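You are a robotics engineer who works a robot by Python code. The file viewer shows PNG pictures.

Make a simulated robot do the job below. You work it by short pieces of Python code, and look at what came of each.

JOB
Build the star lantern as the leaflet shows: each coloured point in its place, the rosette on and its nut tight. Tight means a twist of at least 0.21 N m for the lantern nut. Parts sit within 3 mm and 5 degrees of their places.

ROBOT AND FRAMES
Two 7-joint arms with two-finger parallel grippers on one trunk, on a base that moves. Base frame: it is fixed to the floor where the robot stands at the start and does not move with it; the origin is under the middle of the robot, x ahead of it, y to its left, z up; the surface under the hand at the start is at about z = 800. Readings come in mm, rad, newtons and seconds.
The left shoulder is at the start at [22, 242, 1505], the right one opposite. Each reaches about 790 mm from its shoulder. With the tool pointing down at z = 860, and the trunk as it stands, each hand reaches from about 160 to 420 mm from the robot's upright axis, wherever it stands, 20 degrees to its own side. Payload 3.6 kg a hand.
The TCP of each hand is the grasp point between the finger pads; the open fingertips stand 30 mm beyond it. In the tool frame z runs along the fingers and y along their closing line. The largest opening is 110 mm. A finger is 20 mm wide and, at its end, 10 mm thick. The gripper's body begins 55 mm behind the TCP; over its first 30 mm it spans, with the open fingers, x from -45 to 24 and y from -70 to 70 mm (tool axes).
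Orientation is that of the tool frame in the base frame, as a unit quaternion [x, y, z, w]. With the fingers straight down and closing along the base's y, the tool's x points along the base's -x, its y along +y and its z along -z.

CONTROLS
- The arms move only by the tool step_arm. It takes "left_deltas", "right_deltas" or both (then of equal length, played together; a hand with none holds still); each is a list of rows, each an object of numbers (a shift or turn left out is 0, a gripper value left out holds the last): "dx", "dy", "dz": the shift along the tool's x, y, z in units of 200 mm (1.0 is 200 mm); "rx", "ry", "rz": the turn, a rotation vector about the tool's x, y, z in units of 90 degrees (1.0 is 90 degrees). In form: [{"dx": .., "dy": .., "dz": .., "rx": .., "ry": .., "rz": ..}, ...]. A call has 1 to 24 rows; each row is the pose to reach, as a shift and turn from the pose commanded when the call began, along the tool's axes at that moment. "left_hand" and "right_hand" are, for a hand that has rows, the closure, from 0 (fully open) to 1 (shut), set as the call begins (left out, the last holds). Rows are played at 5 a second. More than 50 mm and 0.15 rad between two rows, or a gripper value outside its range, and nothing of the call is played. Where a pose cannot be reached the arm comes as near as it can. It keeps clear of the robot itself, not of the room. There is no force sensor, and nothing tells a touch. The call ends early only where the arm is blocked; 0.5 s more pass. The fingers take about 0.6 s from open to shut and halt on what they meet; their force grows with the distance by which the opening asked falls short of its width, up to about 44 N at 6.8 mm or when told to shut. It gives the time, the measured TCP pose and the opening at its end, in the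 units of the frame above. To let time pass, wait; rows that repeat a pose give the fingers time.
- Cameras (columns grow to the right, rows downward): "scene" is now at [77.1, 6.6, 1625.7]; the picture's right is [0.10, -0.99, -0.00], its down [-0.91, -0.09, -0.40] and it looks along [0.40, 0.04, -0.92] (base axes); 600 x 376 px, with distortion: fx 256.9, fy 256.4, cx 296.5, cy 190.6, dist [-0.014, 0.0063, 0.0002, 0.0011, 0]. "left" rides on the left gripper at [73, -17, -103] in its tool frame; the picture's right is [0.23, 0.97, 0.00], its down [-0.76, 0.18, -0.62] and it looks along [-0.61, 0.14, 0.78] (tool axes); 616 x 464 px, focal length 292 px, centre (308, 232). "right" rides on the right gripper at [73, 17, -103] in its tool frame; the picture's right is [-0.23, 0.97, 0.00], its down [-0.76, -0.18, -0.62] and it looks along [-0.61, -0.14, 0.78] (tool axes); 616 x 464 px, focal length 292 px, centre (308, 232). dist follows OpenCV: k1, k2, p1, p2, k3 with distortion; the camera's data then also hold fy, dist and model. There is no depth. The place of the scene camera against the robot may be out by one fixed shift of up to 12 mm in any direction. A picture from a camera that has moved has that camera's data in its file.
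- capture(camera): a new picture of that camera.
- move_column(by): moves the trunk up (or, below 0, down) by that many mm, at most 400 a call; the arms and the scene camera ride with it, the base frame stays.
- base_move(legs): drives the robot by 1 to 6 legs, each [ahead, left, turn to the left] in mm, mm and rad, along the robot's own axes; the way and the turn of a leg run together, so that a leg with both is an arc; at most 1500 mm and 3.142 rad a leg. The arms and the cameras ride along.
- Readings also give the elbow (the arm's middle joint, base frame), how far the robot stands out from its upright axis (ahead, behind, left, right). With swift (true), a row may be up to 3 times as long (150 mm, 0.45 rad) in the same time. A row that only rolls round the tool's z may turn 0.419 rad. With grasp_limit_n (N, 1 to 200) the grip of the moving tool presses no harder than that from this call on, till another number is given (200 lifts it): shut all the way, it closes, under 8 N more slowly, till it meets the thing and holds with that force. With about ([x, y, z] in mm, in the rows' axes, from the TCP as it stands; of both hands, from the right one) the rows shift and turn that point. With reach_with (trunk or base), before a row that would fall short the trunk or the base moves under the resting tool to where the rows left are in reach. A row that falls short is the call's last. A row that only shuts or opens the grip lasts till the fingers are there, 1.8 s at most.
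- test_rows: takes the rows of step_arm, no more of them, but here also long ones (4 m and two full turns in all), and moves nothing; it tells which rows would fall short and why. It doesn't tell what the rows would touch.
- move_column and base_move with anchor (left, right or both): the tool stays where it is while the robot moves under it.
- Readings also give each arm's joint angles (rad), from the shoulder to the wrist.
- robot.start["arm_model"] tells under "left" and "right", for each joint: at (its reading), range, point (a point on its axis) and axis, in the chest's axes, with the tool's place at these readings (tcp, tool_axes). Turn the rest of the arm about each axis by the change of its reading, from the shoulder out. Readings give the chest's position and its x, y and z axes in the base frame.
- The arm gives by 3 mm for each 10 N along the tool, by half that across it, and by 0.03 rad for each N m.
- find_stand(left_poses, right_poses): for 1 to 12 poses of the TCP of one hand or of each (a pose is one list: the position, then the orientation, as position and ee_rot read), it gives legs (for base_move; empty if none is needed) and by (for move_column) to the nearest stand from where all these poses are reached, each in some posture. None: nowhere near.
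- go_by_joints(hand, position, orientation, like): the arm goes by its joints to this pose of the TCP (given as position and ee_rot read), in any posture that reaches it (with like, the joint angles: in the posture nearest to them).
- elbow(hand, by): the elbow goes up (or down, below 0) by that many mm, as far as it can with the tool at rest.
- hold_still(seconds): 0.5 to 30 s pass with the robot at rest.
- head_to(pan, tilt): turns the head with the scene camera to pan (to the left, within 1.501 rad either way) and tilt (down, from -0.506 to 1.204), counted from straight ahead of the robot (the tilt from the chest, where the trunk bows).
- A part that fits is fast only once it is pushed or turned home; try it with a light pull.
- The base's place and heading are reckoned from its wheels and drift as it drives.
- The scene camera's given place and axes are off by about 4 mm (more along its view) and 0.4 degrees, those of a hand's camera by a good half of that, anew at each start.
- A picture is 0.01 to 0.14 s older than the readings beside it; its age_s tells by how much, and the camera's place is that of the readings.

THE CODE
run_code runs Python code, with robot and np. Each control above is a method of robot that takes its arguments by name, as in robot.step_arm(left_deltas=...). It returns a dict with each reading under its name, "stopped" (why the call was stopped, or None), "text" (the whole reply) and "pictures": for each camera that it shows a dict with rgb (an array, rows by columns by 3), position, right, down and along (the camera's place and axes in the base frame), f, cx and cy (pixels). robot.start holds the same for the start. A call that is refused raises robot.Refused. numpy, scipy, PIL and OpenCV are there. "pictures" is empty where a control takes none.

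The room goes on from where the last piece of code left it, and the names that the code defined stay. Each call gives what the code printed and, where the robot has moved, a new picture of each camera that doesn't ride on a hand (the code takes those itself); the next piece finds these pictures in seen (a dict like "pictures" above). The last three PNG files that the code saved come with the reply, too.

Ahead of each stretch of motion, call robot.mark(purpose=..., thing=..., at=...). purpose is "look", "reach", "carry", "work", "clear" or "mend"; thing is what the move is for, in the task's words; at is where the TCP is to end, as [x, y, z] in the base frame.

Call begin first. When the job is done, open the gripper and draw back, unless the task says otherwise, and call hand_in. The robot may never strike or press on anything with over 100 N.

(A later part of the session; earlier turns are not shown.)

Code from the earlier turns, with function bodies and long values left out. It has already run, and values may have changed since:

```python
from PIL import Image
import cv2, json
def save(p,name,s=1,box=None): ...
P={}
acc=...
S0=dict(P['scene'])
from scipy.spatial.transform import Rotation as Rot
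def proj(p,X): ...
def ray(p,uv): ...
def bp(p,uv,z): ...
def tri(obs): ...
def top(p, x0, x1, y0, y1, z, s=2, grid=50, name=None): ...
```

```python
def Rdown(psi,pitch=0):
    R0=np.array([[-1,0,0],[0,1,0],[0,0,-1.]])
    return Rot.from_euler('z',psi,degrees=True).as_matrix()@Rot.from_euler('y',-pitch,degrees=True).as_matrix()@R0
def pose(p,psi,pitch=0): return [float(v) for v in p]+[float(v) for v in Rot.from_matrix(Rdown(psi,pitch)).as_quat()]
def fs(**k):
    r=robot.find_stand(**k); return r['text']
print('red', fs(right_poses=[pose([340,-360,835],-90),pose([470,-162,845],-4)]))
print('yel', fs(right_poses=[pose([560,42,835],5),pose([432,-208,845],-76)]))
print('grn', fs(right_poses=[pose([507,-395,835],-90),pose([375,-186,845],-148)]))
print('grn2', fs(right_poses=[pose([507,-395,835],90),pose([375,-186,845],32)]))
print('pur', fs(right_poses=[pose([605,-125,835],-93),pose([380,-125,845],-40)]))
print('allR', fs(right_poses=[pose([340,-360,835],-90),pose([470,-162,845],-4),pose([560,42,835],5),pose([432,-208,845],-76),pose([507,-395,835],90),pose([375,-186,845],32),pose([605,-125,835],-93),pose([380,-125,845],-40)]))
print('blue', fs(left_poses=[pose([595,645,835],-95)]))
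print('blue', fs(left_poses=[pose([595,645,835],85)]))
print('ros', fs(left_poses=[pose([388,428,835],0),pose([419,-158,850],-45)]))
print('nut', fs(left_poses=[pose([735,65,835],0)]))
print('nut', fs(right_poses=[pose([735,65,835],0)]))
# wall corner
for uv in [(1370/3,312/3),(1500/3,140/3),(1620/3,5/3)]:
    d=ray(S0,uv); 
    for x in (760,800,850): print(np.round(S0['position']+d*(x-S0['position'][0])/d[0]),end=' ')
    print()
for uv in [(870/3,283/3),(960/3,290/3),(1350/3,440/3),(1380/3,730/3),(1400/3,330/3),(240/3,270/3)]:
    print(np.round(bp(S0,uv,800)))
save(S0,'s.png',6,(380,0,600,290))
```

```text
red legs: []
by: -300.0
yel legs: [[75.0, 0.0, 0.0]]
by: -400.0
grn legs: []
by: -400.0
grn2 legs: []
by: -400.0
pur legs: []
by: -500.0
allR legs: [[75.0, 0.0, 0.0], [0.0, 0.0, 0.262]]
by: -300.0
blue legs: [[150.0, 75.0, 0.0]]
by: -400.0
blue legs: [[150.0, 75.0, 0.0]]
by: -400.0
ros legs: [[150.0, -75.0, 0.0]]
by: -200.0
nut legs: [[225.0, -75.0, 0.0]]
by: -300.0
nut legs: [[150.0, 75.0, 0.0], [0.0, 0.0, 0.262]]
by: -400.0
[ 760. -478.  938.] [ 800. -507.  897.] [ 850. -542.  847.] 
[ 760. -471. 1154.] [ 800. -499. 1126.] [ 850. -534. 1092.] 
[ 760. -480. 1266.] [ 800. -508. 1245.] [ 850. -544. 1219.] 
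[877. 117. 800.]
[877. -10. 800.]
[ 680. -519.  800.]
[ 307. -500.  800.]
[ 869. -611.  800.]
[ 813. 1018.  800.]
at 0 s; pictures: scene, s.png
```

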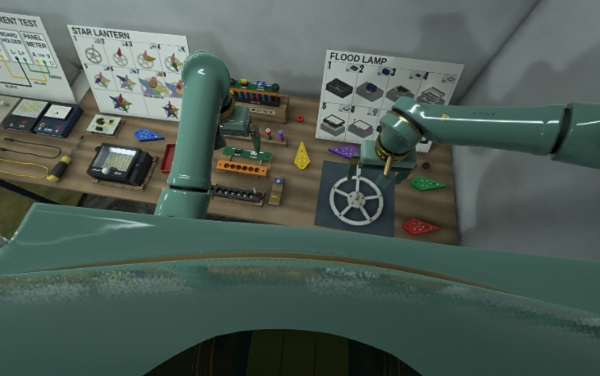

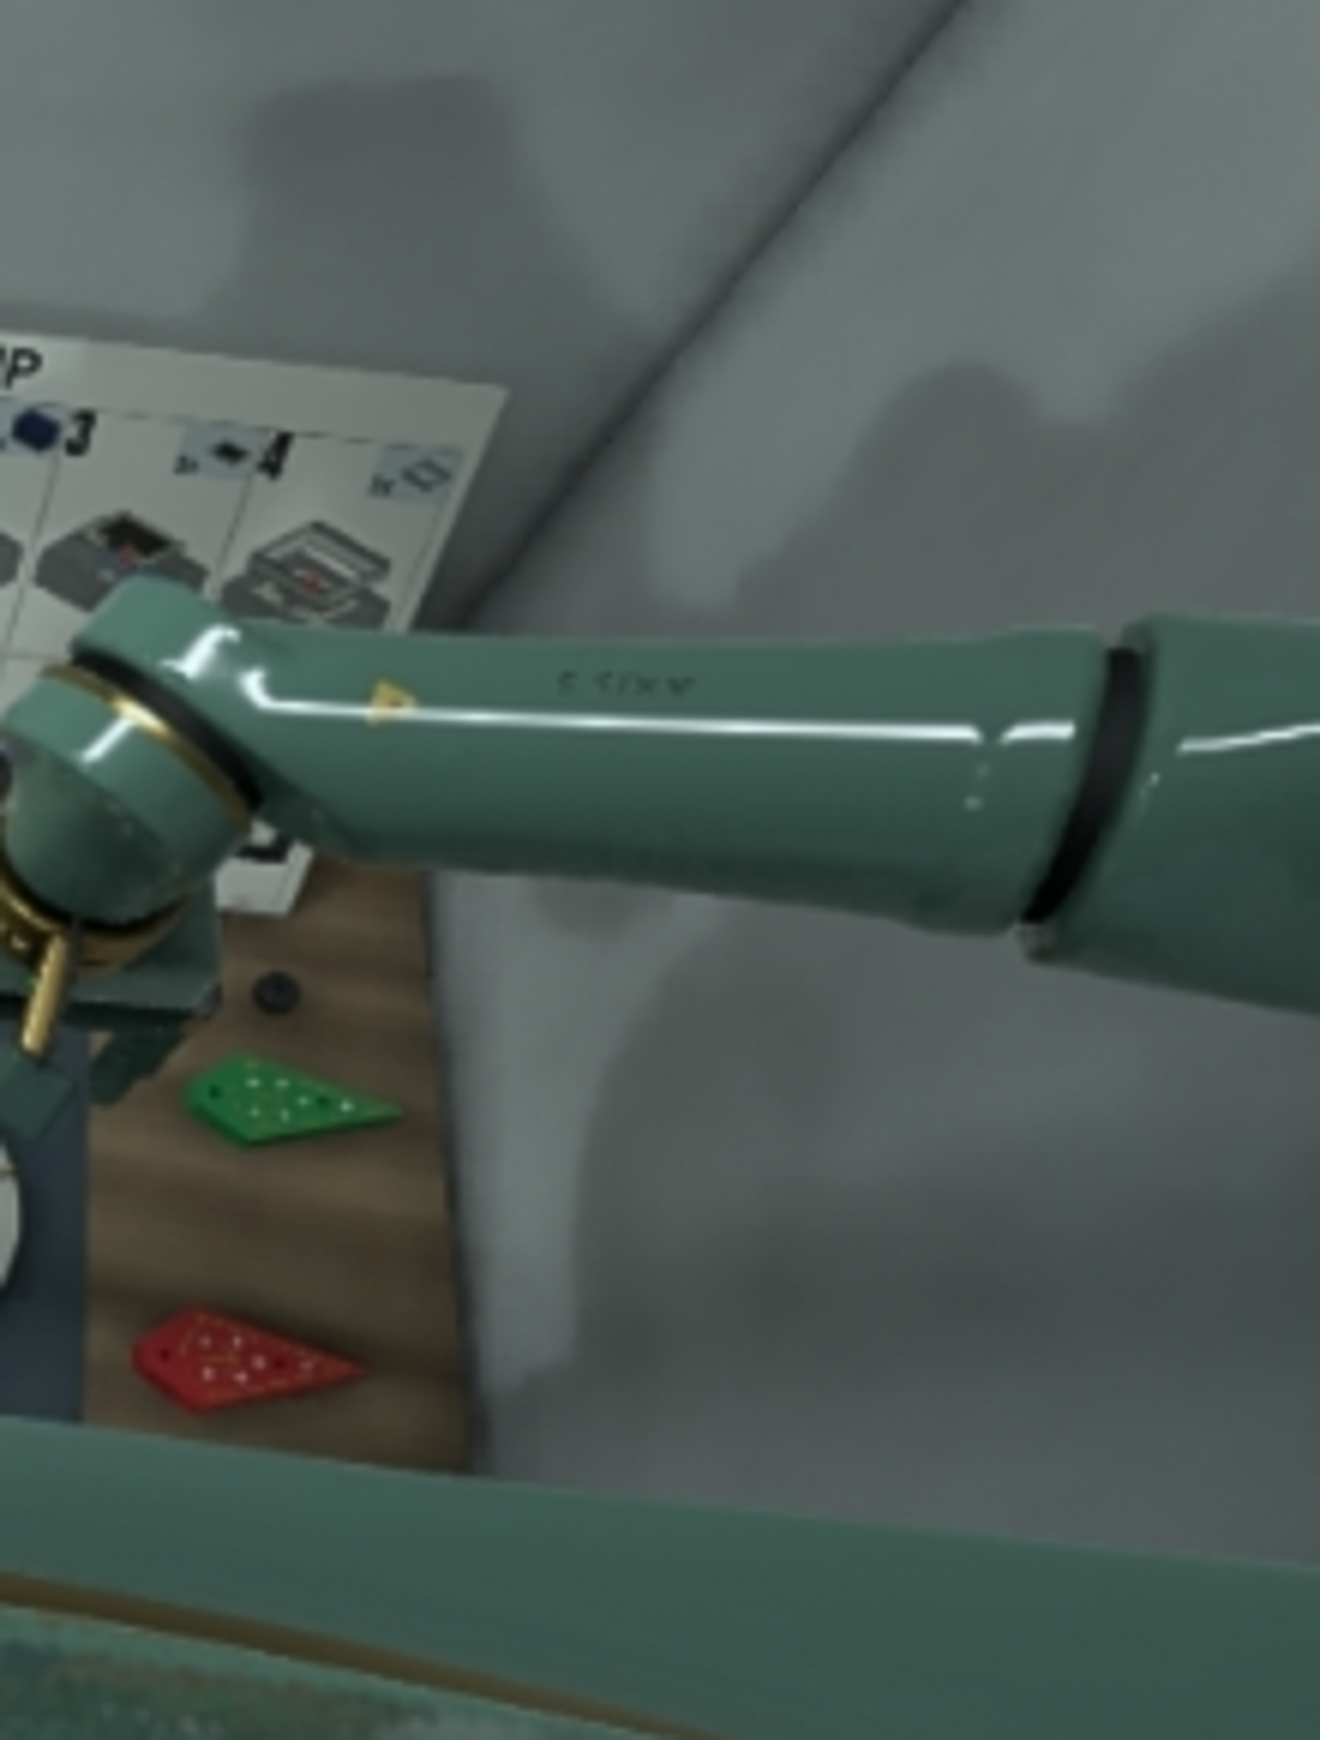

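```python
from scipy.optimize import least_squares
AM=robot.start['arm_model']
def fk(h,q):
    m=AM[h];R=np.eye(3);t=np.zeros(3);pts=[];axs=[]
    for i in range(7):
        a=np.array(m['axis'][i]);a=a/np.linalg.norm(a);p=np.array(m['point'][i])
        pts.append(R@p+t);axs.append(R@a)
        Ri=Rot.from_rotvec(a*(q[i]-m['at'][i])).as_matrix()
        t=R@(p-Ri@p)+t;R=R@Ri
    return R@np.array(m['tcp'])+t,R@np.array(m['tool_axes']).T,np.array(pts),np.array(axs)
def ik(h,q0,p,R,it=60):
    q=np.array(q0,float);rg=np.array(AM[h]['range'])
    for k in range(it):
        t,Rc,pts,axs=fk(h,q)
        e=np.r_[(p-t)/300,Rot.from_matrix(R@Rc.T).as_rotvec()]
        if np.linalg.norm(e)<1e-4:break
        J=np.vstack([np.cross(axs,t-pts).T/300,axs.T])
        w=np.clip(np.minimum(q-rg[:,0],rg[:,1]-q)/0.4,0.02,1)
        dq=w*(J.T@np.linalg.solve(J@np.diag(w)@J.T+1e-4*np.eye(6),e))
        dq*=min(1,0.2/max(1e-9,abs(dq).max()))
        q=np.clip(q+dq,rg[:,0]+.01,rg[:,1]-.01)
    return q,np.linalg.norm(e)*300,pts
def sim(h,q,chest,way,verbose=True):
    t,R,_,_=fk(h,q);cur=np.r_[t+chest,np.degrees(np.arctan2(-R[1,0],-R[0,0]))];worst=0
    for nm,w in way:
        w=np.array(w,float);n=int(max(np.linalg.norm(w[:3]-cur[:3])/30,abs(w[3]-cur[3])/10,1))+1;em=0
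        for s in np.linspace(0,1,n+1)[1:]:
            x=cur+(w-cur)*s;q,e,pts=ik(h,q,x[:3]-chest,Rdown(x[3]));em=max(em,e)
        cur=w;worst=max(worst,em)
        if verbose:print(nm,np.round(q,2),'err',round(em,1),'elbow',np.round(pts[3]+chest))
    return q,worst
for h in('left','right'): print(fk(h,AM[h]['at'])[2].round())
for dx,dy,dz in[(75,160,-300),(130,160,-330)]:
    ch=np.array([2+dx,dy,1505+dz]);print(ch)
    sim('right',AM['right']['at'],ch,[('0',[382,-152,1000,0]),('red',[340,-360,835,-90]),('redp',[470,-162,845,-4]),('yel',[560,42,835,5]),('yelp',[432,-208,845,-76]),('grn',[507,-395,835,-90]),('grnp',[375,-186,845,-148]),('pur',[605,-125,835,-93]),('purp',[380,-125,845,-40]),('nut',[735,65,835,-90]),('c',[419,-158,870,90]),('c',[419,-158,870,-180])])
    sim('left',AM['left']['at'],ch,[('0',[500,500,1000,0]),('blue',[595,645,835,-95]),('bluep',[440,-110,845,68]),('ros',[388,428,835,0]),('rosp',[419,-158,860,-45]),('nut',[735,65,835,0])])
# leaflet lean
def lean(uvb0,uvb1,uvt0):
    a=bp(S0,uvb0,800);b=bp(S0,uvb1,800);n=(b-a)/np.linalg.norm(b-a);d=ray(S0,uvt0);t=S0['position']+d*((a-S0['position'])@n)/(d@n);return a.round(),b.round(),t.round()
print(lean((1285/3,457/3),(948/3,413/3),(1392/3,196/3)))
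print(lean((100.3,112),(178,120.7),(67.3,24.6)))
```

```text
[[  19.  174.    0.]
 [  19.  242.    0.]
 [  45.  235.  -90.]
 [ 132.  217. -291.]
 [ 228.  211. -282.]
 [ 409.  203. -207.]
 [ 410.  203. -262.]]
[[  19. -174.    0.]
 [  19. -242.    0.]
 [  91. -292.  -33.]
 [ 269. -386. -122.]
 [ 321. -321. -170.]
 [ 381. -152. -250.]
 [ 381. -152. -304.]]
[  77  160 1205]
0 [ 1.69  1.32 -1.76  2.32 -2.17  1.81 -2.71] err 0.0 elbow [ 201. -377. 1212.]
red [ 1.39  1.62 -2.01  1.83 -2.06  1.14 -1.61] err 0.0 elbow [ 105. -395. 1191.]
redp [ 1.48  1.01 -2.02  1.8  -2.11  1.27 -2.57] err 0.0 elbow [ 283. -332. 1176.]
yel [ 1.41  0.35 -1.92  1.3  -2.    1.35 -2.61] err 0.0 elbow [ 394. -162. 1146.]
yelp [ 1.34  1.21 -1.86  1.9  -2.2   1.32 -1.43] err 0.0 elbow [ 227. -364. 1166.]
grn [ 1.3   1.11 -1.81  1.06 -1.79  1.29 -2.  ] err 0.0 elbow [ 252. -349. 1154.]
grnp [ 1.24  1.31 -1.81  2.13 -2.35  1.36 -0.02] err 0.0 elbow [ 197. -375. 1163.]
pur [ 1.36  0.6  -1.82  1.11 -1.96  1.37 -1.38] err 0.0 elbow [ 362. -234. 1140.]
purp [ 1.47  1.1  -2.09  2.16 -2.35  1.3  -1.63] err 0.0 elbow [ 259. -348. 1175.]
nut [ 1.3  -0.2  -2.07  0.04 -1.49  1.45 -1.75] err 71.1 elbow [ 393.  -22. 1123.]
c [ 2.05  0.86 -2.56  2.03 -1.72  0.86 -2.99] err 308.1 elbow [ 298. -308. 1283.]
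c [ 1.66  1.11 -2.2   2.05 -2.15  1.26  0.63] err 253.5 elbow [ 257. -351. 1203.]
0 [ 1.01 -0.39  0.87  1.82  0.17 -2.85  0.23] err 51.2 elbow [ 357.  303. 1062.]
blue [ 0.85  0.46 -0.01  0.71  0.95 -1.96 -1.36] err 0.0 elbow [ 326.  540. 1043.]
bluep [ 1.11 -0.39 -1.57  0.5   1.65 -1.69  2.95] err 265.7 elbow [ 344.  256. 1081.]
ros [ 0.96  1.08 -1.5   2.12  1.54 -1.59  1.57] err 185.5 elbow [ 240.  663. 1107.]
rosp [ 1.12 -0.39 -1.57  0.48  1.67 -1.74  1.07] err 336.5 elbow [ 346.  256. 1085.]
nut [ 1.2  -0.32 -0.56  0.29  0.66 -1.62  1.14] err 330.4 elbow [ 378.  275. 1149.]
[ 132  160 1175]
0 [ 1.76  1.46 -1.7   2.5  -2.14  1.93 -2.71] err 4.7 elbow [ 215. -388. 1184.]
red [ 1.67  1.88 -2.16  2.02 -2.21  1.34 -1.74] err 0.9 elbow [  81. -386. 1152.]
redp [ 1.65  1.14 -2.16  2.07 -2.17  1.3  -2.46] err 0.0 elbow [ 303. -356. 1171.]
yel [ 1.52  0.45 -1.99  1.64 -2.03  1.34 -2.39] err 0.0 elbow [ 443. -192. 1149.]
yelp [ 1.51  1.38 -2.01  2.15 -2.26  1.37 -1.37] err 0.0 elbow [ 236. -383. 1157.]
grn [ 1.49  1.33 -1.98  1.4  -1.86  1.29 -1.88] err 0.0 elbow [ 249. -379. 1156.]
grnp [ 1.43  1.47 -2.01  2.36 -2.41  1.4   0.02] err 0.0 elbow [ 207. -389. 1155.]
pur [ 1.5   0.77 -1.96  1.5  -1.97  1.34 -1.15] err 0.0 elbow [ 393. -279. 1148.]
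purp [ 1.65  1.2  -2.28  2.4  -2.42  1.35 -1.53] err 0.0 elbow [ 286. -365. 1167.]
nut [ 1.35 -0.17 -1.99  0.16 -1.66  1.53 -1.7 ] err 18.8 elbow [ 453.  -29. 1108.]
c [ 2.7   0.21 -2.56  2.5   2.85  0.17 -1.68] err 1379.3 elbow [ 305. -130. 1444.]
c [ 2.7   0.2  -2.56  2.5   2.85  0.18  2.99] err 449.0 elbow [ 304. -128. 1445.]
0 [ 1.09 -0.39  0.94  2.07 -0.04 -2.85 -0.01] err 108.9 elbow [ 423.  305. 1052.]
blue [ 0.62  0.37  0.32  1.2   1.05 -2.46 -1.15] err 54.0 elbow [342. 522. 957.]
bluep [ 1.26 -0.39 -1.8   0.74  1.93 -1.64  2.99] err 179.7 elbow [ 414.  257. 1085.]
ros [ 1.77  1.03 -2.45  2.37  1.42 -1.19  1.76] err 121.9 elbow [ 329.  660. 1188.]
rosp [ 1.13 -0.39 -1.57  0.68  1.72 -1.85  1.27] err 276.8 elbow [ 403.  256. 1058.]
nut [ 1.27 -0.39 -0.31  0.13  0.53 -1.62  1.14] err 255.5 elbow [ 427.  281. 1088.]
(array([ 646., -434.,  800.]), array([668.,  -8., 800.]), array([ 805., -442., 1054.]))
(array([706., 881., 800.]), array([694., 548., 800.]), array([ 861.,  875., 1059.]))
at 0 s; pictures: none, as the robot has not moved
```

```python
ST=dict(robot.start)
def cur(h,st=None):
    st=st or ST
    return np.array(st[h+'_position'],float),Rot.from_quat(st[h+'_ee_rot']).as_matrix()
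def row(p0,R0,p,R):
    d=R0.T@(np.asarray(p,float)-p0)/200; r=Rot.from_matrix(R0.T@R).as_rotvec()/(np.pi/2)
    return dict(dx=float(d[0]),dy=float(d[1]),dz=float(d[2]),rx=float(r[0]),ry=float(r[1]),rz=float(r[2]))
p0,R0=cur('right')
for z in (1050,900,820):
    rows=[row(p0,R0,[x,-20,z],Rdown(-90)) for x in range(340,40,-20)]
    r=robot.test_rows(right_deltas=rows); print(z,r['text'])
print(r.keys())
```

```text
1050 right hand would fall short: row 9, 10, 11, 12, 13, 14, 15 (row 9: the arm would meet the robot's body; short by 4.0 mm and 0.0 rad; no clear posture reaches the last pose from here; it does with the base 0.0 mm ahead and 200.0 to the left; with reach_with the robot looks for a place from which the rows are in reach)
900 right hand would fall short: row 10, 11, 12, 13, 14, 15 (row 10: the arm would meet the robot's body; short by 16.0 mm and 0.0 rad; no clear posture reaches the last pose from here; it does with the base 0.0 mm ahead and 100.0 to the left; with reach_with the robot looks for a place from which the rows are in reach)
820 right hand would fall short: row 1, 2, 3, 4, 10, 11, 12, 13, 14, 15 (row 1: the arm would meet the robot's body; short by 36.0 mm and 0.192 rad; no clear posture reaches the last pose from here; it does with the base 0.0 mm ahead and 100.0 to the left and the trunk moved by -150.0; with reach_with the robot looks for a place from which the rows are in reach)
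dict_keys(['stopped', 'text', 'right hand would fall short', 'pictures'])
at 0 s; pictures: scene
```

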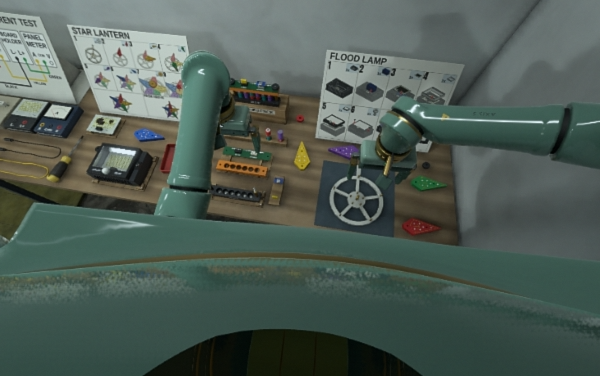

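```python
from scipy.spatial.transform import Slerp
CMD={h:cur(h) for h in('left','right')}
def upd(r,show=True):
    for k,v in r.items():
        if k not in('pictures','text'): ST[k]=v
    if show:
        print('t',ST['t'],'stopped',r.get('stopped'),'base',ST['robot x, y, heading'],'chest',ST['chest position'])
        for h in('left','right'):
            p,R=cur(h);print(' ',h,p,'psi',round(np.degrees(np.arctan2(-R[1,0],-R[0,0])),2),'z',R[:,2].round(3),'w',ST[h+'_gripper_width'],'q',ST[h+'_joint angles'],'elb',ST[h+'_elbow'])
    return r
SH={}
def shot(c,name,n=4):
    rs=[robot.capture(camera=c) for i in range(n)]
    p=dict(rs[-1]['pictures'][c]);p['rgb']=np.mean([r['pictures'][c]['rgb'] for r in rs],0).round().astype(np.uint8)
    upd(rs[-1],False)
    if c!='scene': p['tcp'],p['R']=cur(c);p['w']=ST[c+'_gripper_width']
    p['cam']=c;SH[name]=p;return p
shot('right','r0');shot('left','l0')
robot.mark(purpose='reach',thing='red point',at=[382,-152,1063])
r=upd(robot.base_move(legs=[[70,160,0]],anchor='right'));print(r['text'])
save(shot('right','r1'),'r.png',2);save(shot('left','l1'),'l.png',2)
```

```text
t 4.2 stopped None base [72.1, 156.2, -0.01] chest [70.9, 158.3, 1505.4]
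  left [ 480.9  359.3 1104.9] psi -0.34 z [ 0.  0. -1.] w 109.7 q [0.276, -0.077, -0.047, 1.684, 0.972, -2.566, 1.079] elb [204.3, 374.8, 1213.7]
  right [ 378.8 -155.8 1062.8] psi -0.34 z [ 0.  0. -1.] w 109.9 q [1.115, 1.075, -1.888, 1.929, -2.423, 1.18, -2.417] elb [239.1, -342.7, 1420.1]
t: 4.2
left_position: [480.9, 359.3, 1104.9]
left_ee_rot: [0.003, 1.0, 0.0, 0.0]
left_gripper_width: 109.7
left_joint angles: [0.276, -0.077, -0.047, 1.684, 0.972, -2.566, 1.079]
left_elbow: [204.3, 374.8, 1213.7]
right_position: [378.8, -155.8, 1062.8]
right_ee_rot: [0.003, 1.0, 0.0, 0.0]
right_gripper_width: 109.9
right_joint angles: [1.115, 1.075, -1.888, 1.929, -2.423, 1.18, -2.417]
right_elbow: [239.1, -342.7, 1420.1]
trunk travel left (down, up): [-618.0, 145.0]
robot x, y, heading: [72.1, 156.2, -0.01]
stands out: [469.0, 312.0, 298.0, 575.0]
chest position: [70.9, 158.3, 1505.4]
chest axes: [[1.0, -0.0062, -0.0054], [0.0062, 1.0, 0.0004], [0.0054, -0.0004, 1.0]]
head pan, tilt: [0.103, 1.157]
at 4 s; pictures: scene, r.png, l.png
```

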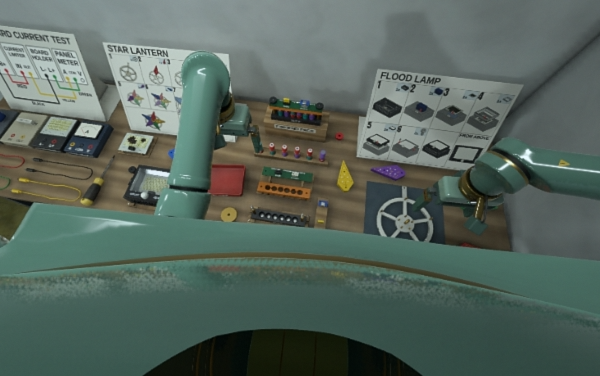

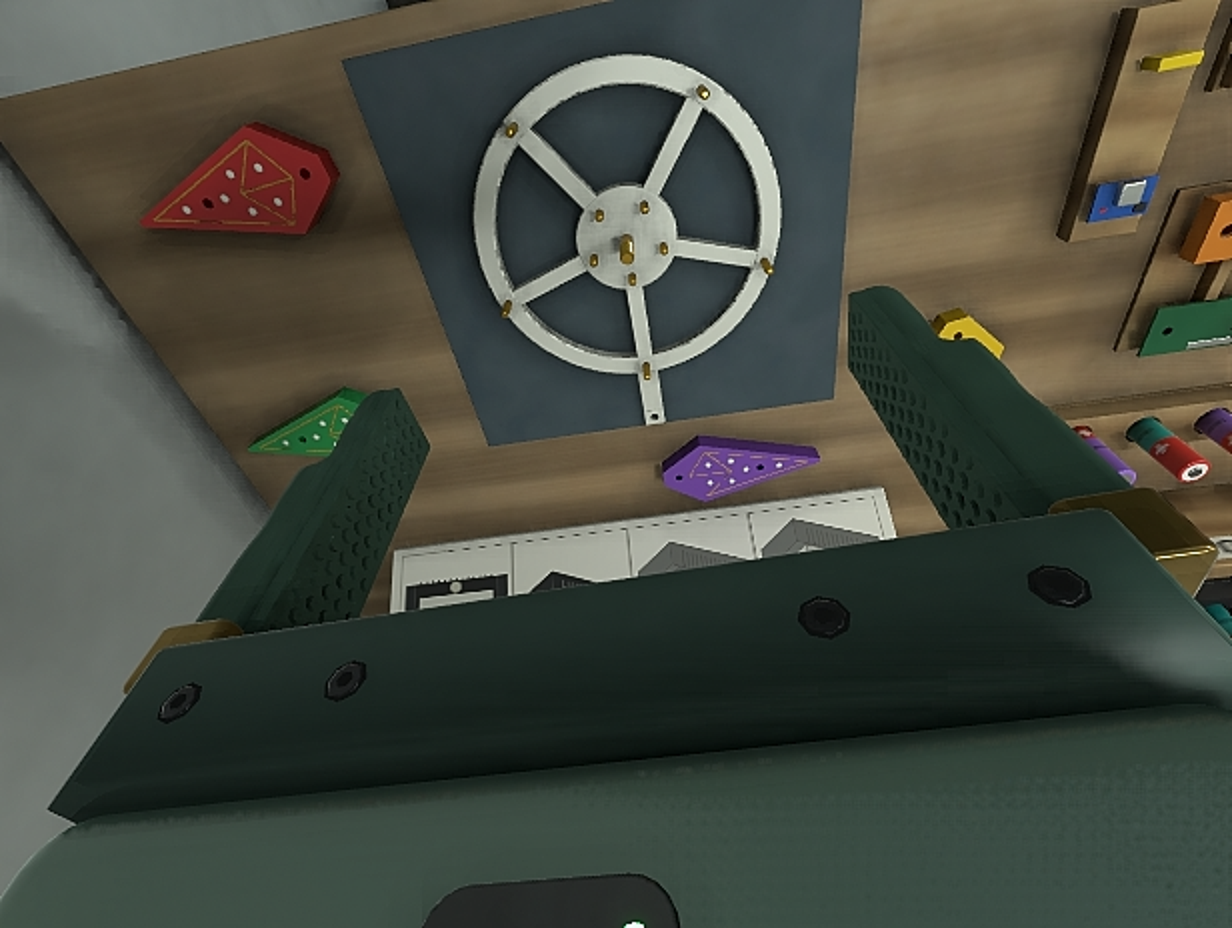

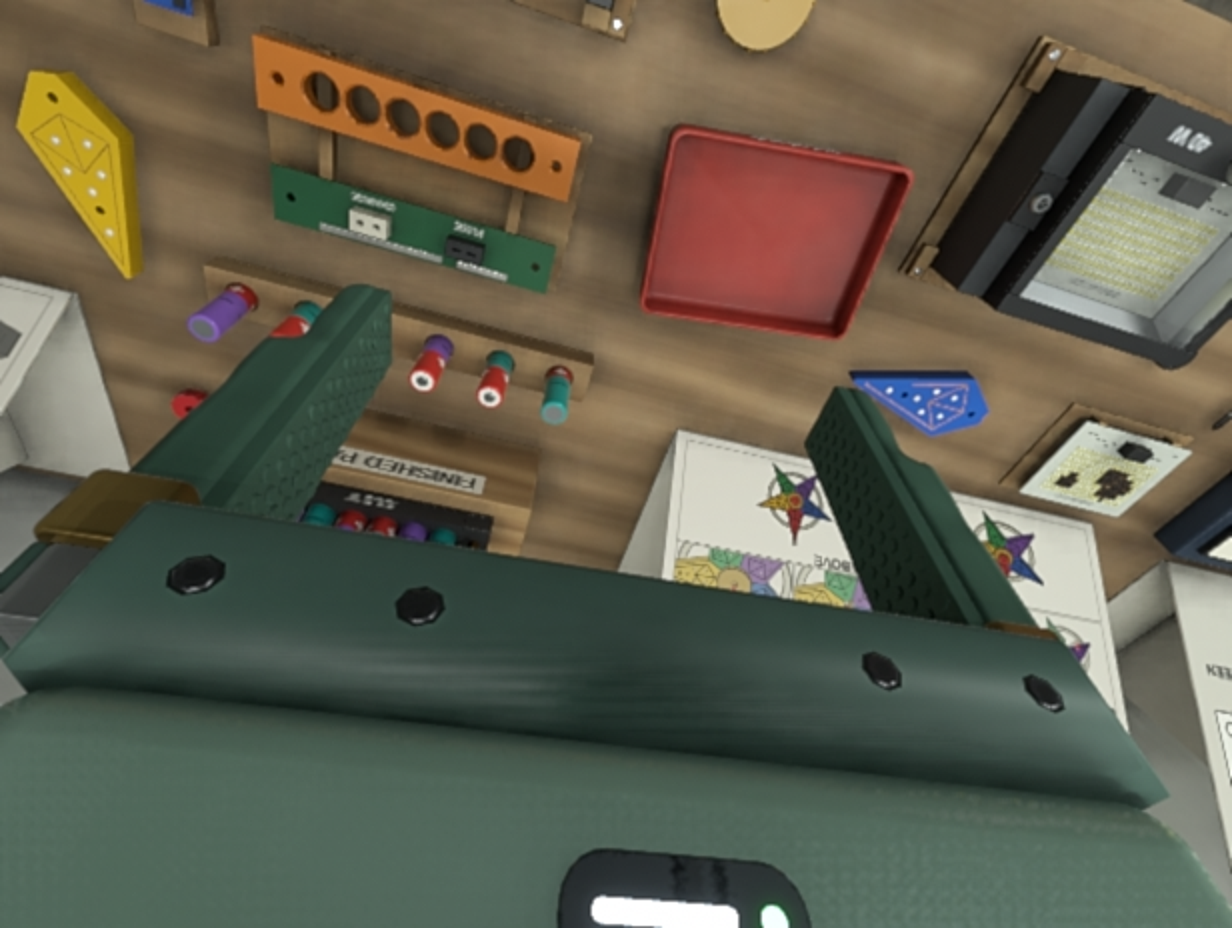

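```python
p=SH['l1']
im=Image.fromarray(p['rgb']).crop((320,200,570,350)).rotate(180).resize((1750,1050),Image.BICUBIC);im.save('l.png')
ch=np.array([71,158,1505.])
def iks(h,ch,p,R,n=60,seed=0):
    rng=np.random.default_rng(seed);rg=np.array(AM[h]['range']);out=[]
    for i in range(n):
        q,e,pts=ik(h,rng.uniform(rg[:,0],rg[:,1]),np.array(p)-ch,R,it=80)
        if e<1: out.append((q,pts[3]+ch,np.minimum(q-rg[:,0],rg[:,1]-q).min()))
    return sorted(out,key=lambda o:-o[2])
for q,e,m in iks('left',ch-[0,0,300],[595,645,835],Rdown(85))[:10]: print(q.round(2),e.round(),round(m,2))
print()
for q,e,m in iks('left',ch,[540,500,1100],Rdown(0,15))[:10]: print(q.round(2),e.round(),round(m,2))
```

```text
[ 0.9   0.46 -0.03  0.62  0.92 -1.91  1.74] [ 328.  537. 1054.] 0.58
[ 0.96  0.27  0.61  0.62  0.26 -1.9   1.53] [ 347.  499. 1055.] 0.58
[ 0.9   0.41  0.12  0.62  0.77 -1.92  1.7 ] [ 331.  528. 1052.] 0.58
[ 1.04  0.19  0.96  0.62 -0.15 -1.81  1.38] [ 360.  482. 1068.] 0.58
[ 1.32  0.72 -1.85  0.62 -1.69  1.37 -2.17] [ 334.  584. 1134.] 0.58
[ 1.27  0.72 -1.7   0.62  2.11 -1.42  1.77] [ 331.  585. 1126.] 0.58
[ 1.33  0.71 -1.89  0.62  2.25 -1.35  1.74] [ 335.  583. 1136.] 0.58
[ 1.07  0.17  1.07  0.62 -0.28 -1.78  1.34] [ 363.  478. 1073.] 0.57
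[ 1.1   0.16  1.18  0.62 -0.4  -1.74  1.29] [ 367.  475. 1078.] 0.56
[ 1.27  0.13  1.69  0.62 -1.01 -1.52  1.14] [ 381.  470. 1110.] 0.54

[ 0.96  0.95 -1.43  1.56  1.36 -1.19  1.05] [ 261.  638. 1392.] 0.96
[ 0.56  0.83 -0.8   1.56  1.26 -1.49  0.96] [ 228.  615. 1324.] 0.96
[ 0.47  0.75 -0.63  1.56  1.22 -1.59  0.92] [ 220.  601. 1303.] 0.96
[ 0.45  0.73 -0.58  1.56  1.21 -1.62  0.91] [ 218.  596. 1297.] 0.96
[ 0.37  0.61 -0.38  1.56  1.14 -1.74  0.84] [ 210.  569. 1270.] 0.96
[ 0.31  0.19  0.11  1.56  0.84 -1.99  0.54] [ 210.  462. 1223.] 0.59
[ 0.31  0.15  0.16  1.56  0.8  -2.    0.5 ] [ 212.  451. 1221.] 0.55
[ 1.43  0.9  -2.11  1.56  1.44 -0.86  1.12] [ 300.  628. 1460.] 0.46
[ 1.44  0.89 -2.13  1.56  1.44 -0.85  1.12] [ 302.  627. 1462.] 0.44
[ 0.36 -0.03  0.36  1.56  0.6  -2.01  0.31] [ 226.  401. 1223.] 0.37
at 4 s; pictures: l.png
```

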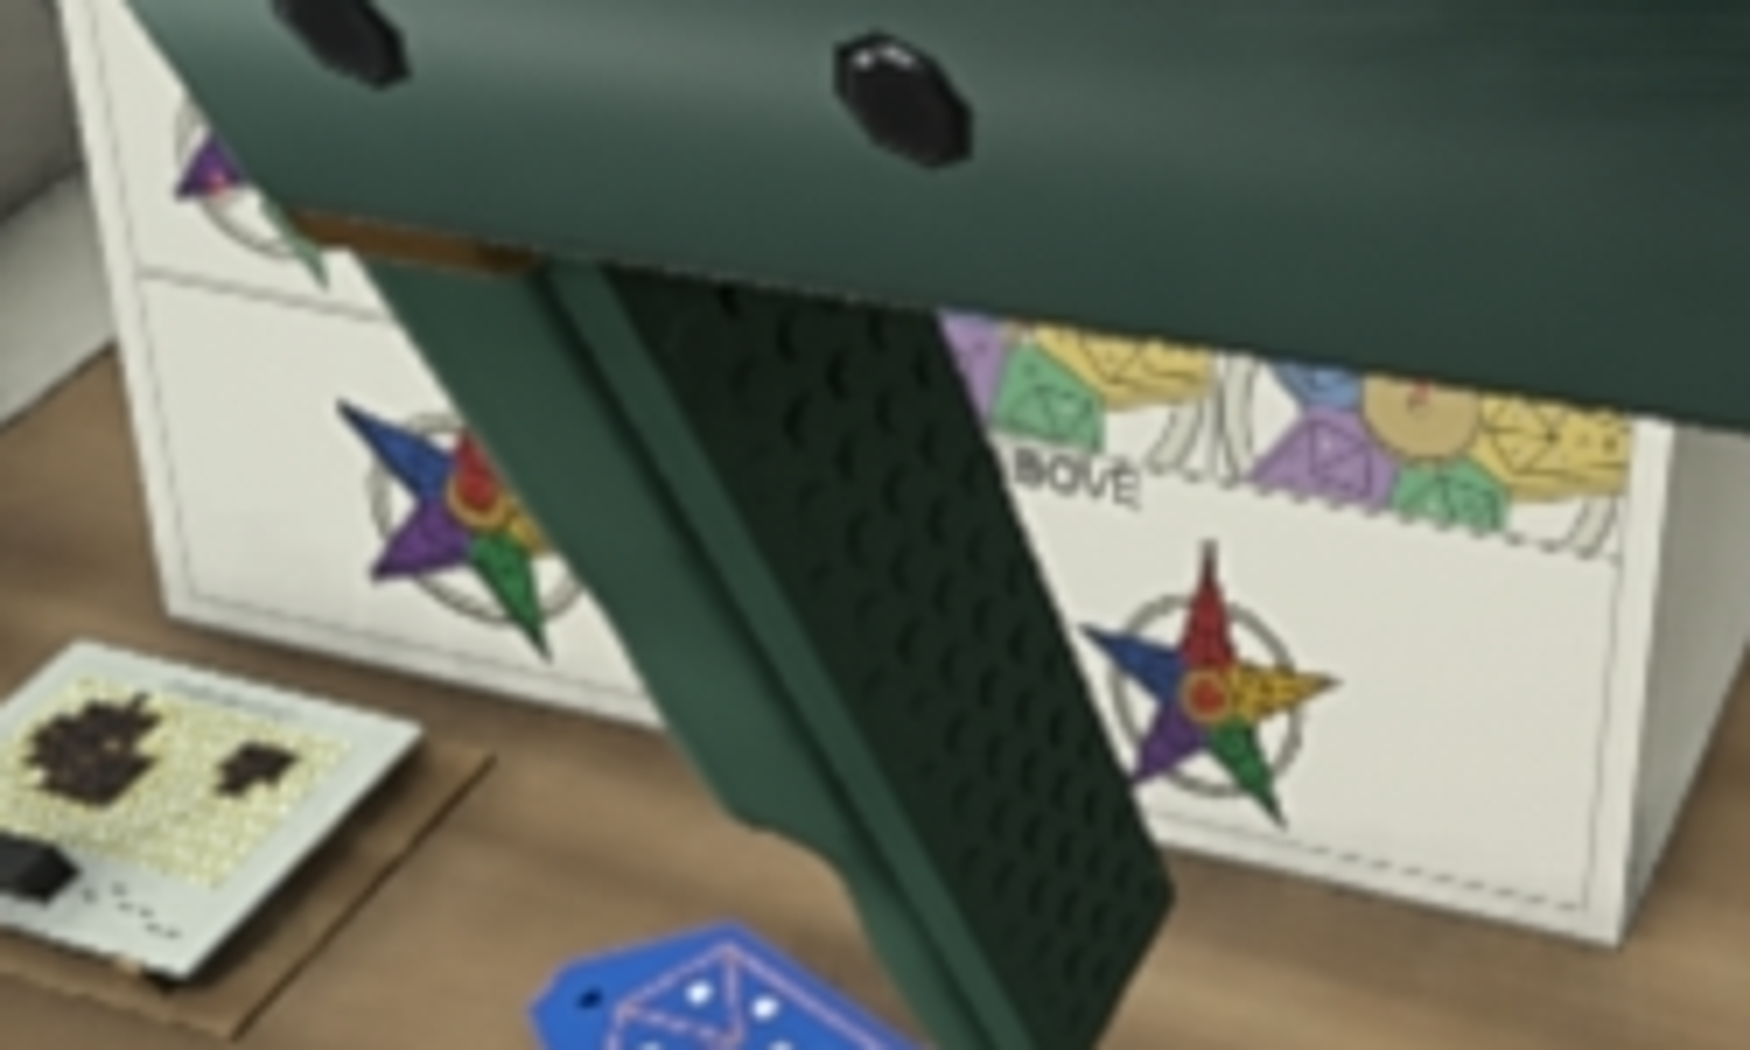

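```python
robot.mark(purpose='reach',thing='blue point',at=[560,530,1100])
ps=pose([560,530,1100],10,25)
q,e,pts=ik('left',[0.96,0.95,-1.43,1.56,1.36,-1.19,1.05],np.array(ps[:3])-ch,Rdown(10,25));print(q,e,pts[3]+ch)
r=upd(robot.go_by_joints(hand='left',position=ps[:3],orientation=ps[3:],like=[float(v) for v in q]))
robot.mark(purpose='reach',thing='red point',at=ST['right_position'])
r=upd(robot.move_column(by=-300,anchor='both'));print(r['text'])
p=shot('left','l2');Image.fromarray(p['rgb']).rotate(180).resize((1848,1392),Image.BICUBIC).save('l.png')
save(shot('right','r2'),'r.png',2);save(shot('scene','s2'),'s.png',3)
```

```text
[ 0.91330809  0.98476008 -1.39903222  1.5520743   1.10415889 -1.06109837
  1.26378936] 0.000263145585313332 [ 249.04176006  643.84801117 1389.14950441]
t 6.5 stopped None base [72.1, 156.1, -0.01] chest [71.0, 158.8, 1505.7]
  left [ 559.7  530.3 1099.8] psi 10.1 z [ 0.413  0.074 -0.908] w 109.7 q [0.866, 0.986, -1.326, 1.555, 1.101, -1.087, 1.25] elb [246.7, 645.6, 1382.0]
  right [ 379.  -155.5 1062.8] psi -0.34 z [ 0.  0. -1.] w 109.9 q [1.115, 1.075, -1.888, 1.927, -2.423, 1.18, -2.417] elb [239.1, -342.7, 1420.1]
t 11.4 stopped None base [72.1, 156.1, -0.01] chest [115.4, 157.9, 1207.0]
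  left [ 560.4  529.9 1099.8] psi 9.98 z [ 0.415  0.073 -0.907] w 109.7 q [1.51, 1.253, -1.119, 2.018, 1.904, -1.915, 1.511] elb [262.6, 688.2, 1193.6]
  right [ 379.5 -155.  1063.6] psi -0.34 z [ 0.002 -0.    -1.   ] w 109.9 q [1.878, 1.408, -1.55, 2.447, -2.096, 2.063, -2.789] elb [210.0, -389.1, 1220.0]
t: 11.4
left_position: [560.4, 529.9, 1099.8]
left_ee_rot: [-0.085, 0.973, 0.019, 0.215]
left_gripper_width: 109.7
left_joint angles: [1.51, 1.253, -1.119, 2.018, 1.904, -1.915, 1.511]
left_elbow: [262.6, 688.2, 1193.6]
right_position: [379.5, -155.0, 1063.6]
right_ee_rot: [0.003, 1.0, 0.0, 0.001]
right_gripper_width: 109.9
right_joint angles: [1.878, 1.408, -1.55, 2.447, -2.096, 2.063, -2.789]
right_elbow: [210.0, -389.1, 1220.0]
trunk travel left (down, up): [-318.0, 445.0]
robot x, y, heading: [72.1, 156.1, -0.01]
stands out: [521.0, 312.0, 601.0, 609.0]
chest position: [115.4, 157.9, 1207.0]
chest axes: [[0.9915, -0.0062, -0.1297], [0.0062, 1.0, 0.0], [0.1297, -0.0008, 0.9916]]
head pan, tilt: [0.103, 1.157]
at 11 s; pictures: scene, l.png, r.png, s.png
```

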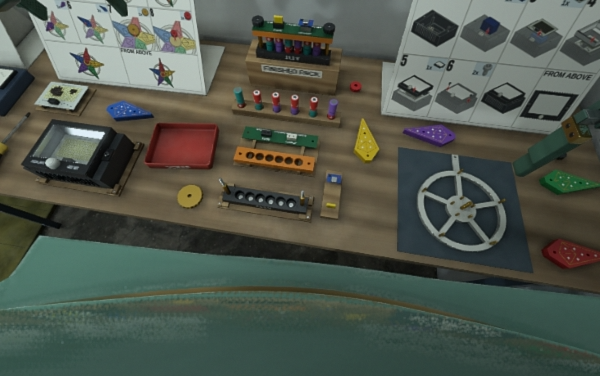

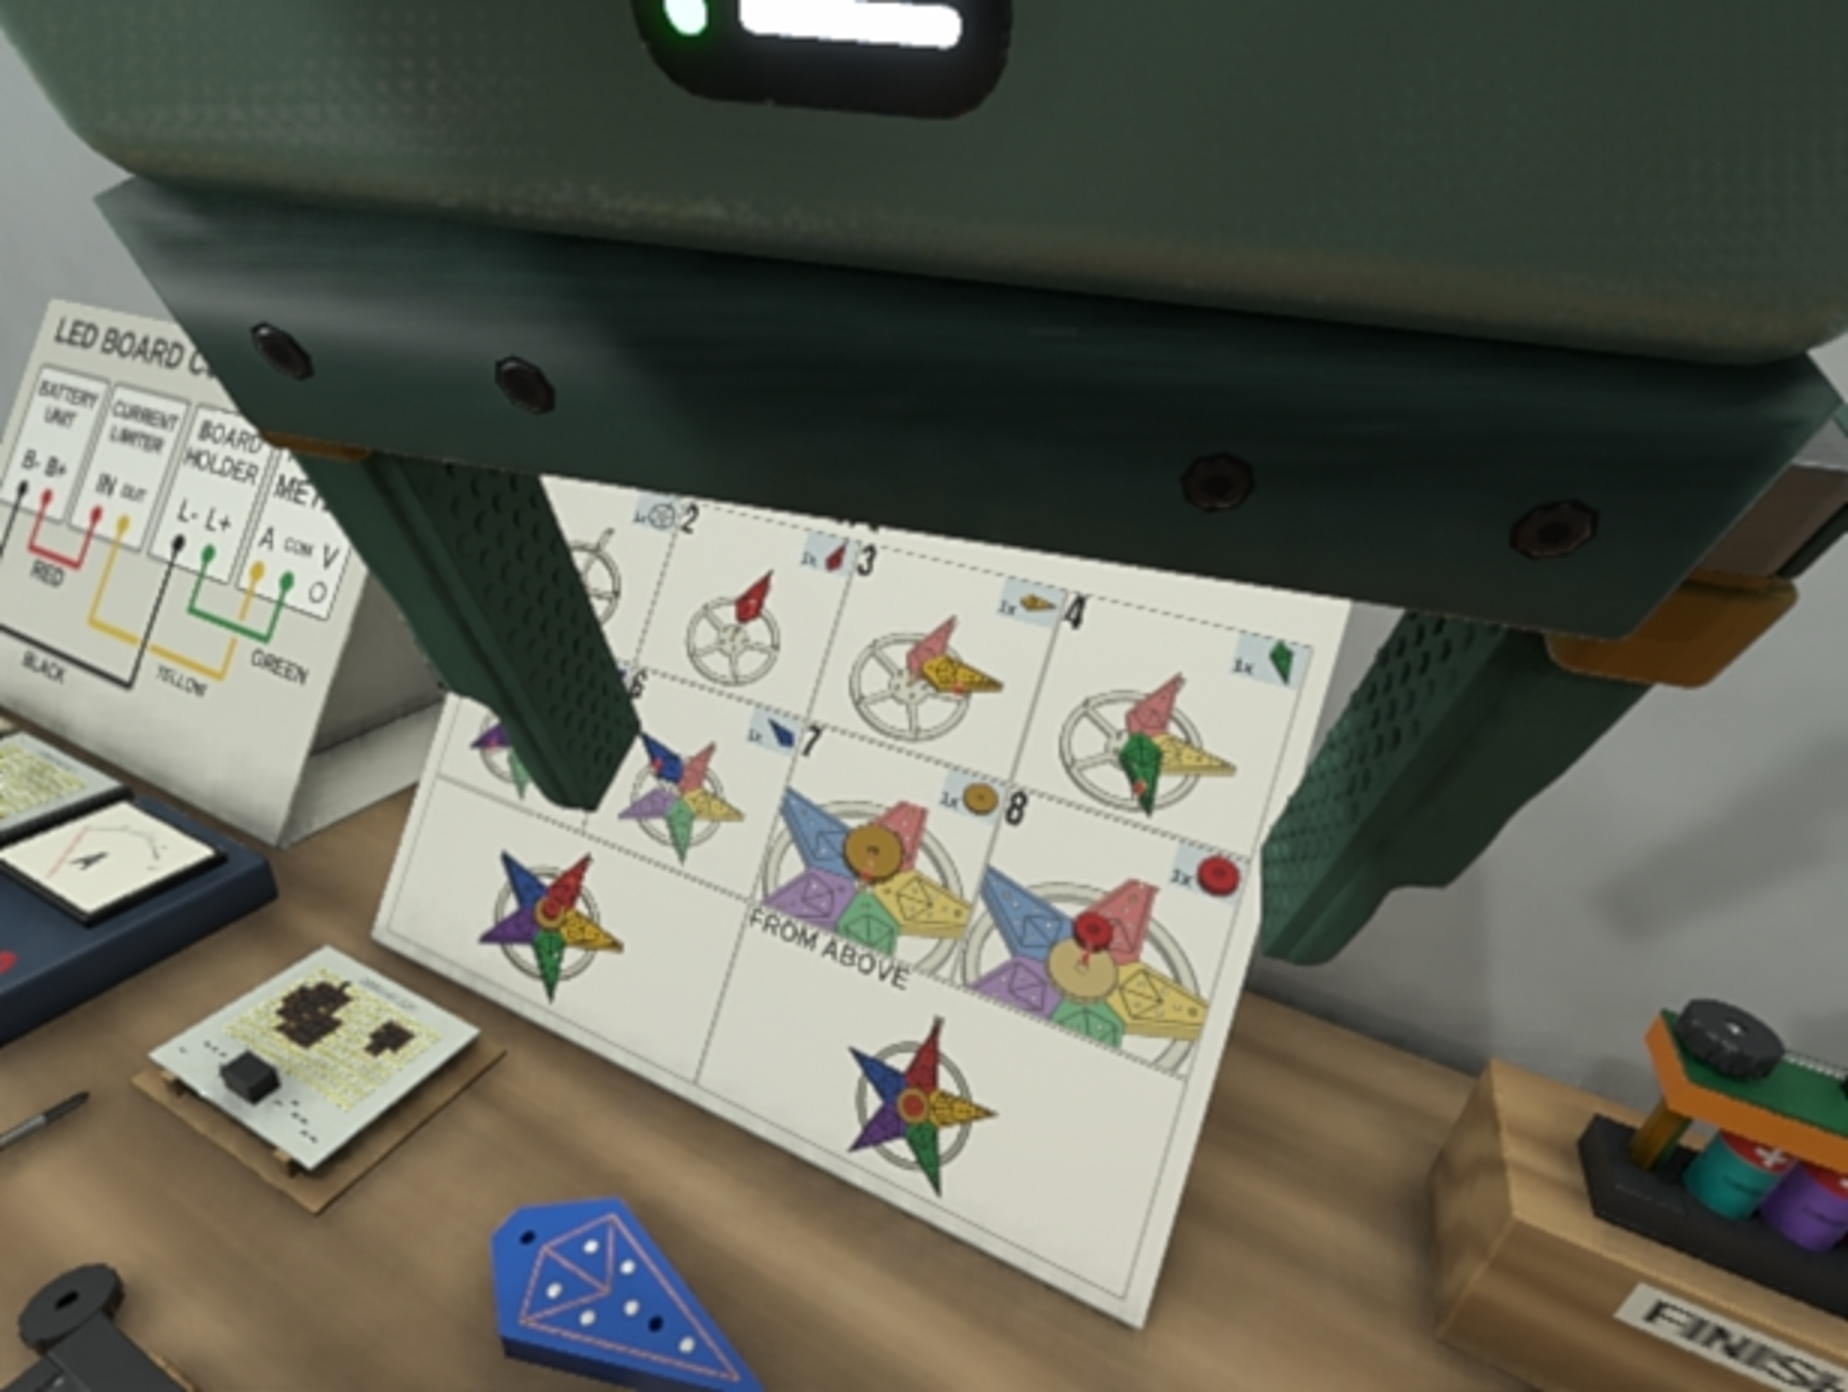

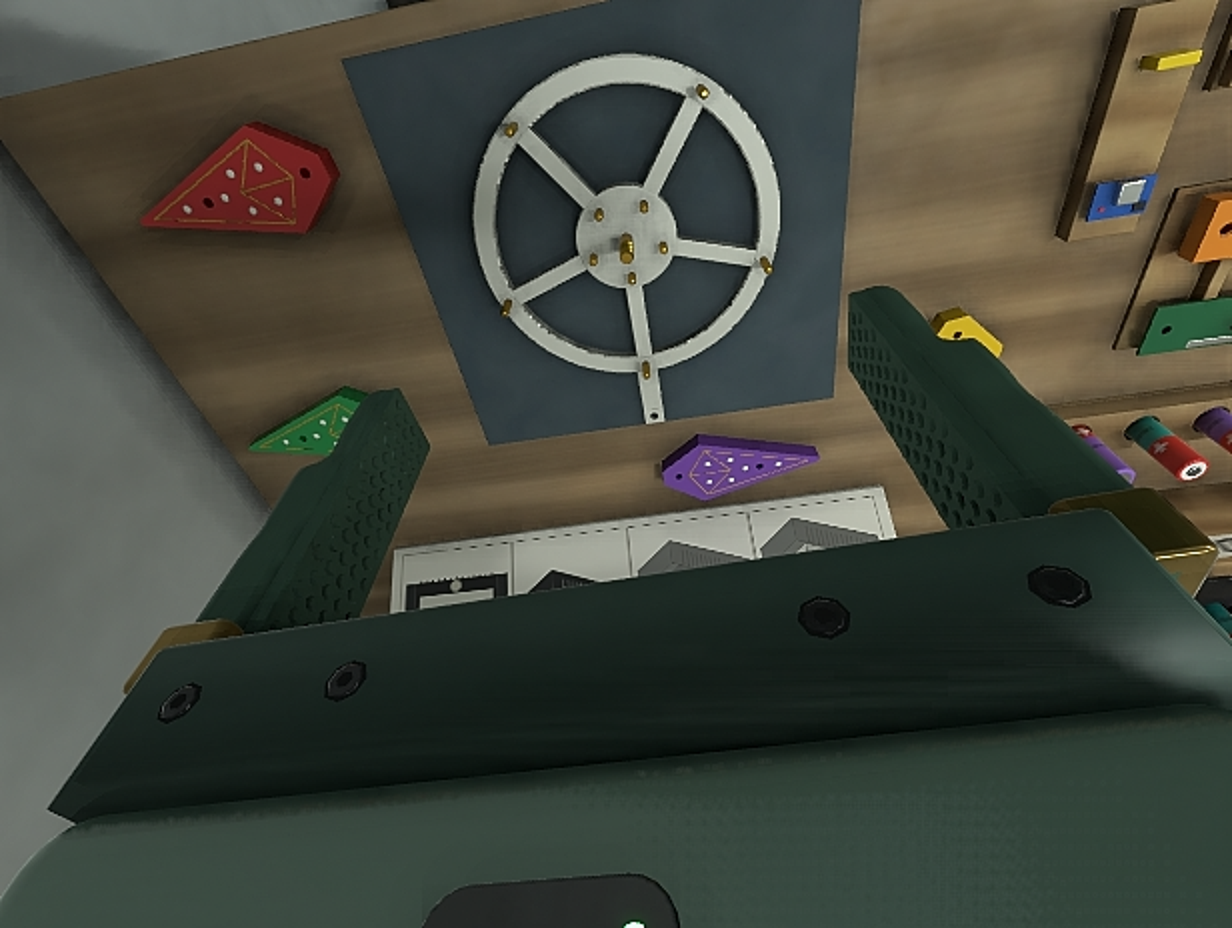

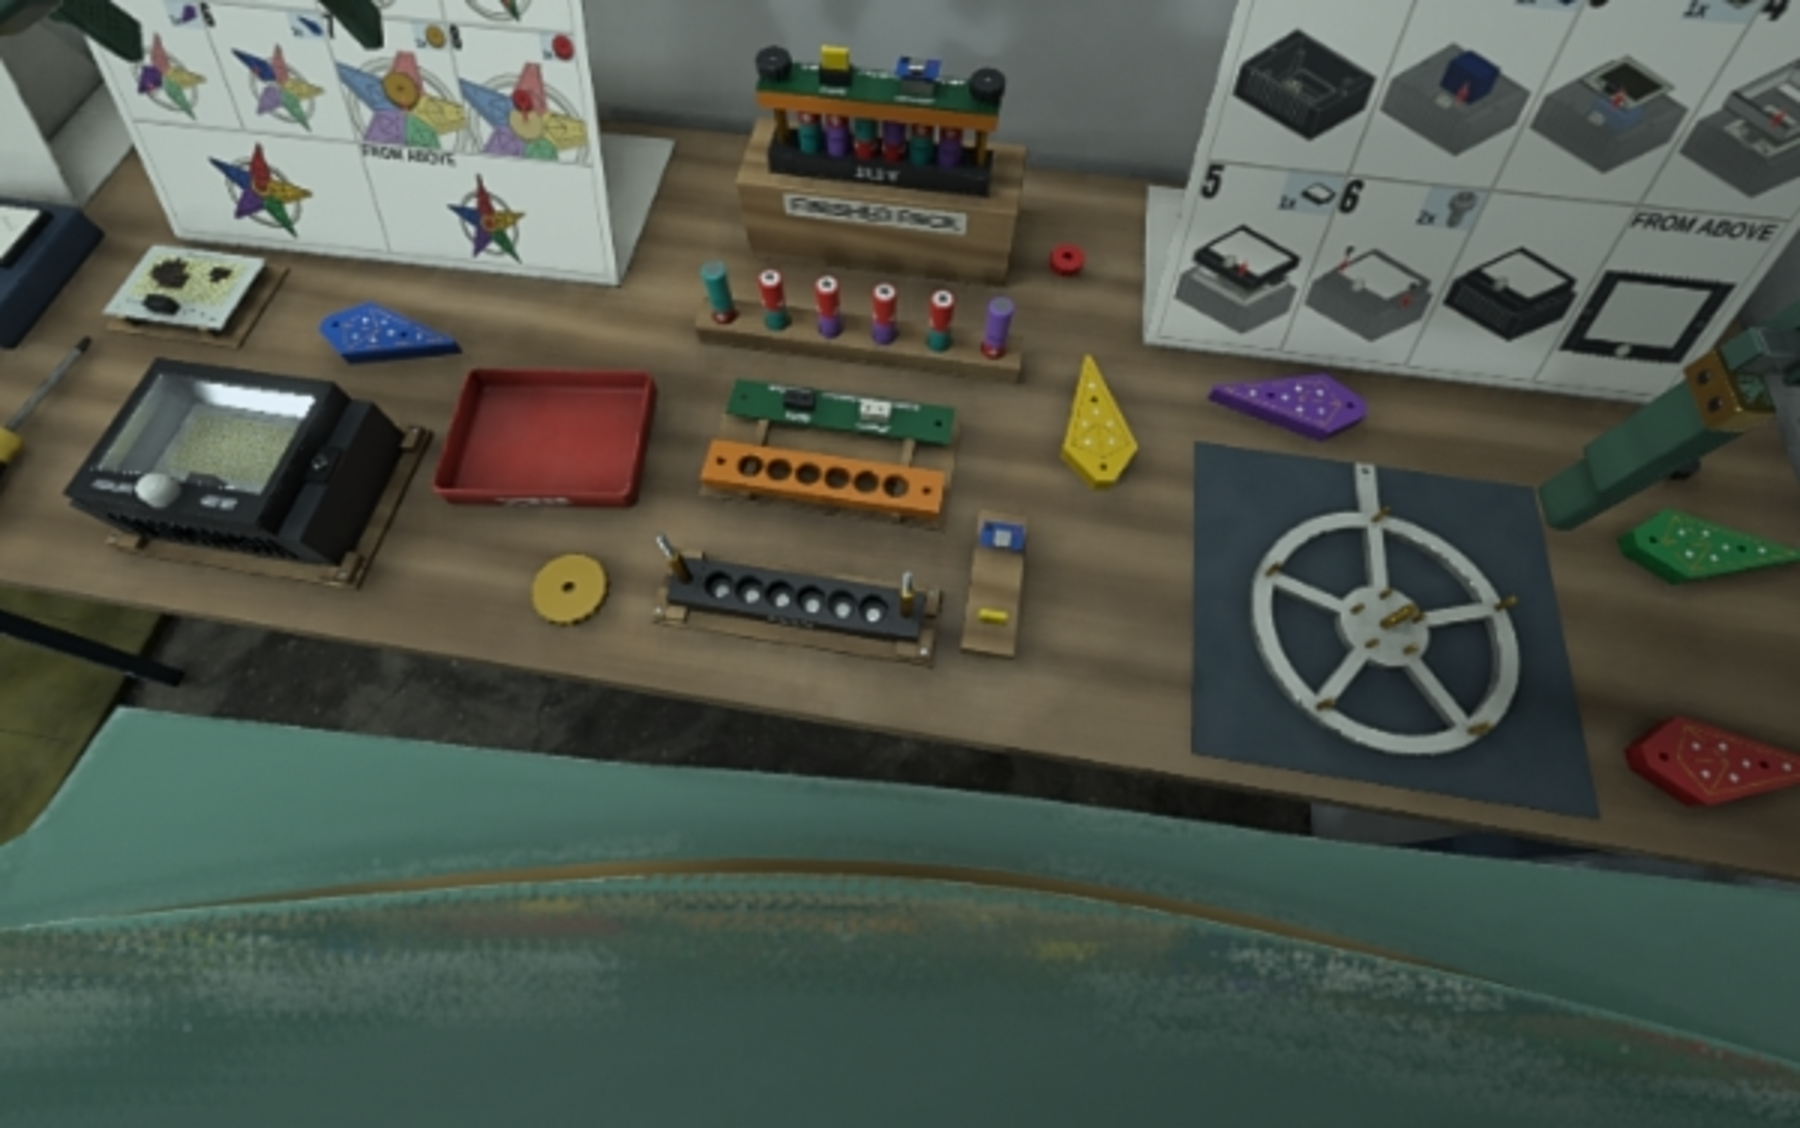

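```python
print('wall at floor',bp(SH['s2'],(1310/3,822/3),0),bp(SH['s2'],(180/3,680/3),0))
def crop(p,box,s,name=None,marks=None,grid=10):
    x0,y0,x1,y1=box
    M=np.array([[s,0,-x0*s],[0,s,-y0*s]],float)
    im=cv2.warpAffine(p['rgb'],M,(int((x1-x0)*s),int((y1-y0)*s)),flags=cv2.INTER_CUBIC)
    if grid:
        for x in range(int(np.ceil(x0/grid)*grid),int(x1),grid):
            cv2.line(im,(int((x-x0)*s),0),(int((x-x0)*s),6),(255,255,0),1);cv2.putText(im,str(x),(int((x-x0)*s)-10,18),0,.35,(255,255,0),1)
        for y in range(int(np.ceil(y0/grid)*grid),int(y1),grid):
            cv2.line(im,(0,int((y-y0)*s)),(6,int((y-y0)*s)),(255,255,0),1);cv2.putText(im,str(y),(8,int((y-y0)*s)+4),0,.35,(255,255,0),1)
    if marks is not None:
        for u,v in marks: cv2.drawMarker(im,(int(round((u-x0)*s)),int(round((v-y0)*s))),(0,255,255),cv2.MARKER_CROSS,7,1)
    if name: Image.fromarray(im).save(name)
    return im
crop(SH['r2'],(60,50,180,130),10,'a.png');crop(SH['r2'],(230,20,400,220),7,'b.png');crop(SH['s2'],(400,110,600,275),8,'c.png');
```

```text
wall at floor [ 400.55192275 -512.32255376    0.        ] [ 450.79747382 1462.66539136    0.        ]
at 11 s; pictures: a.png, b.png, c.png
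```

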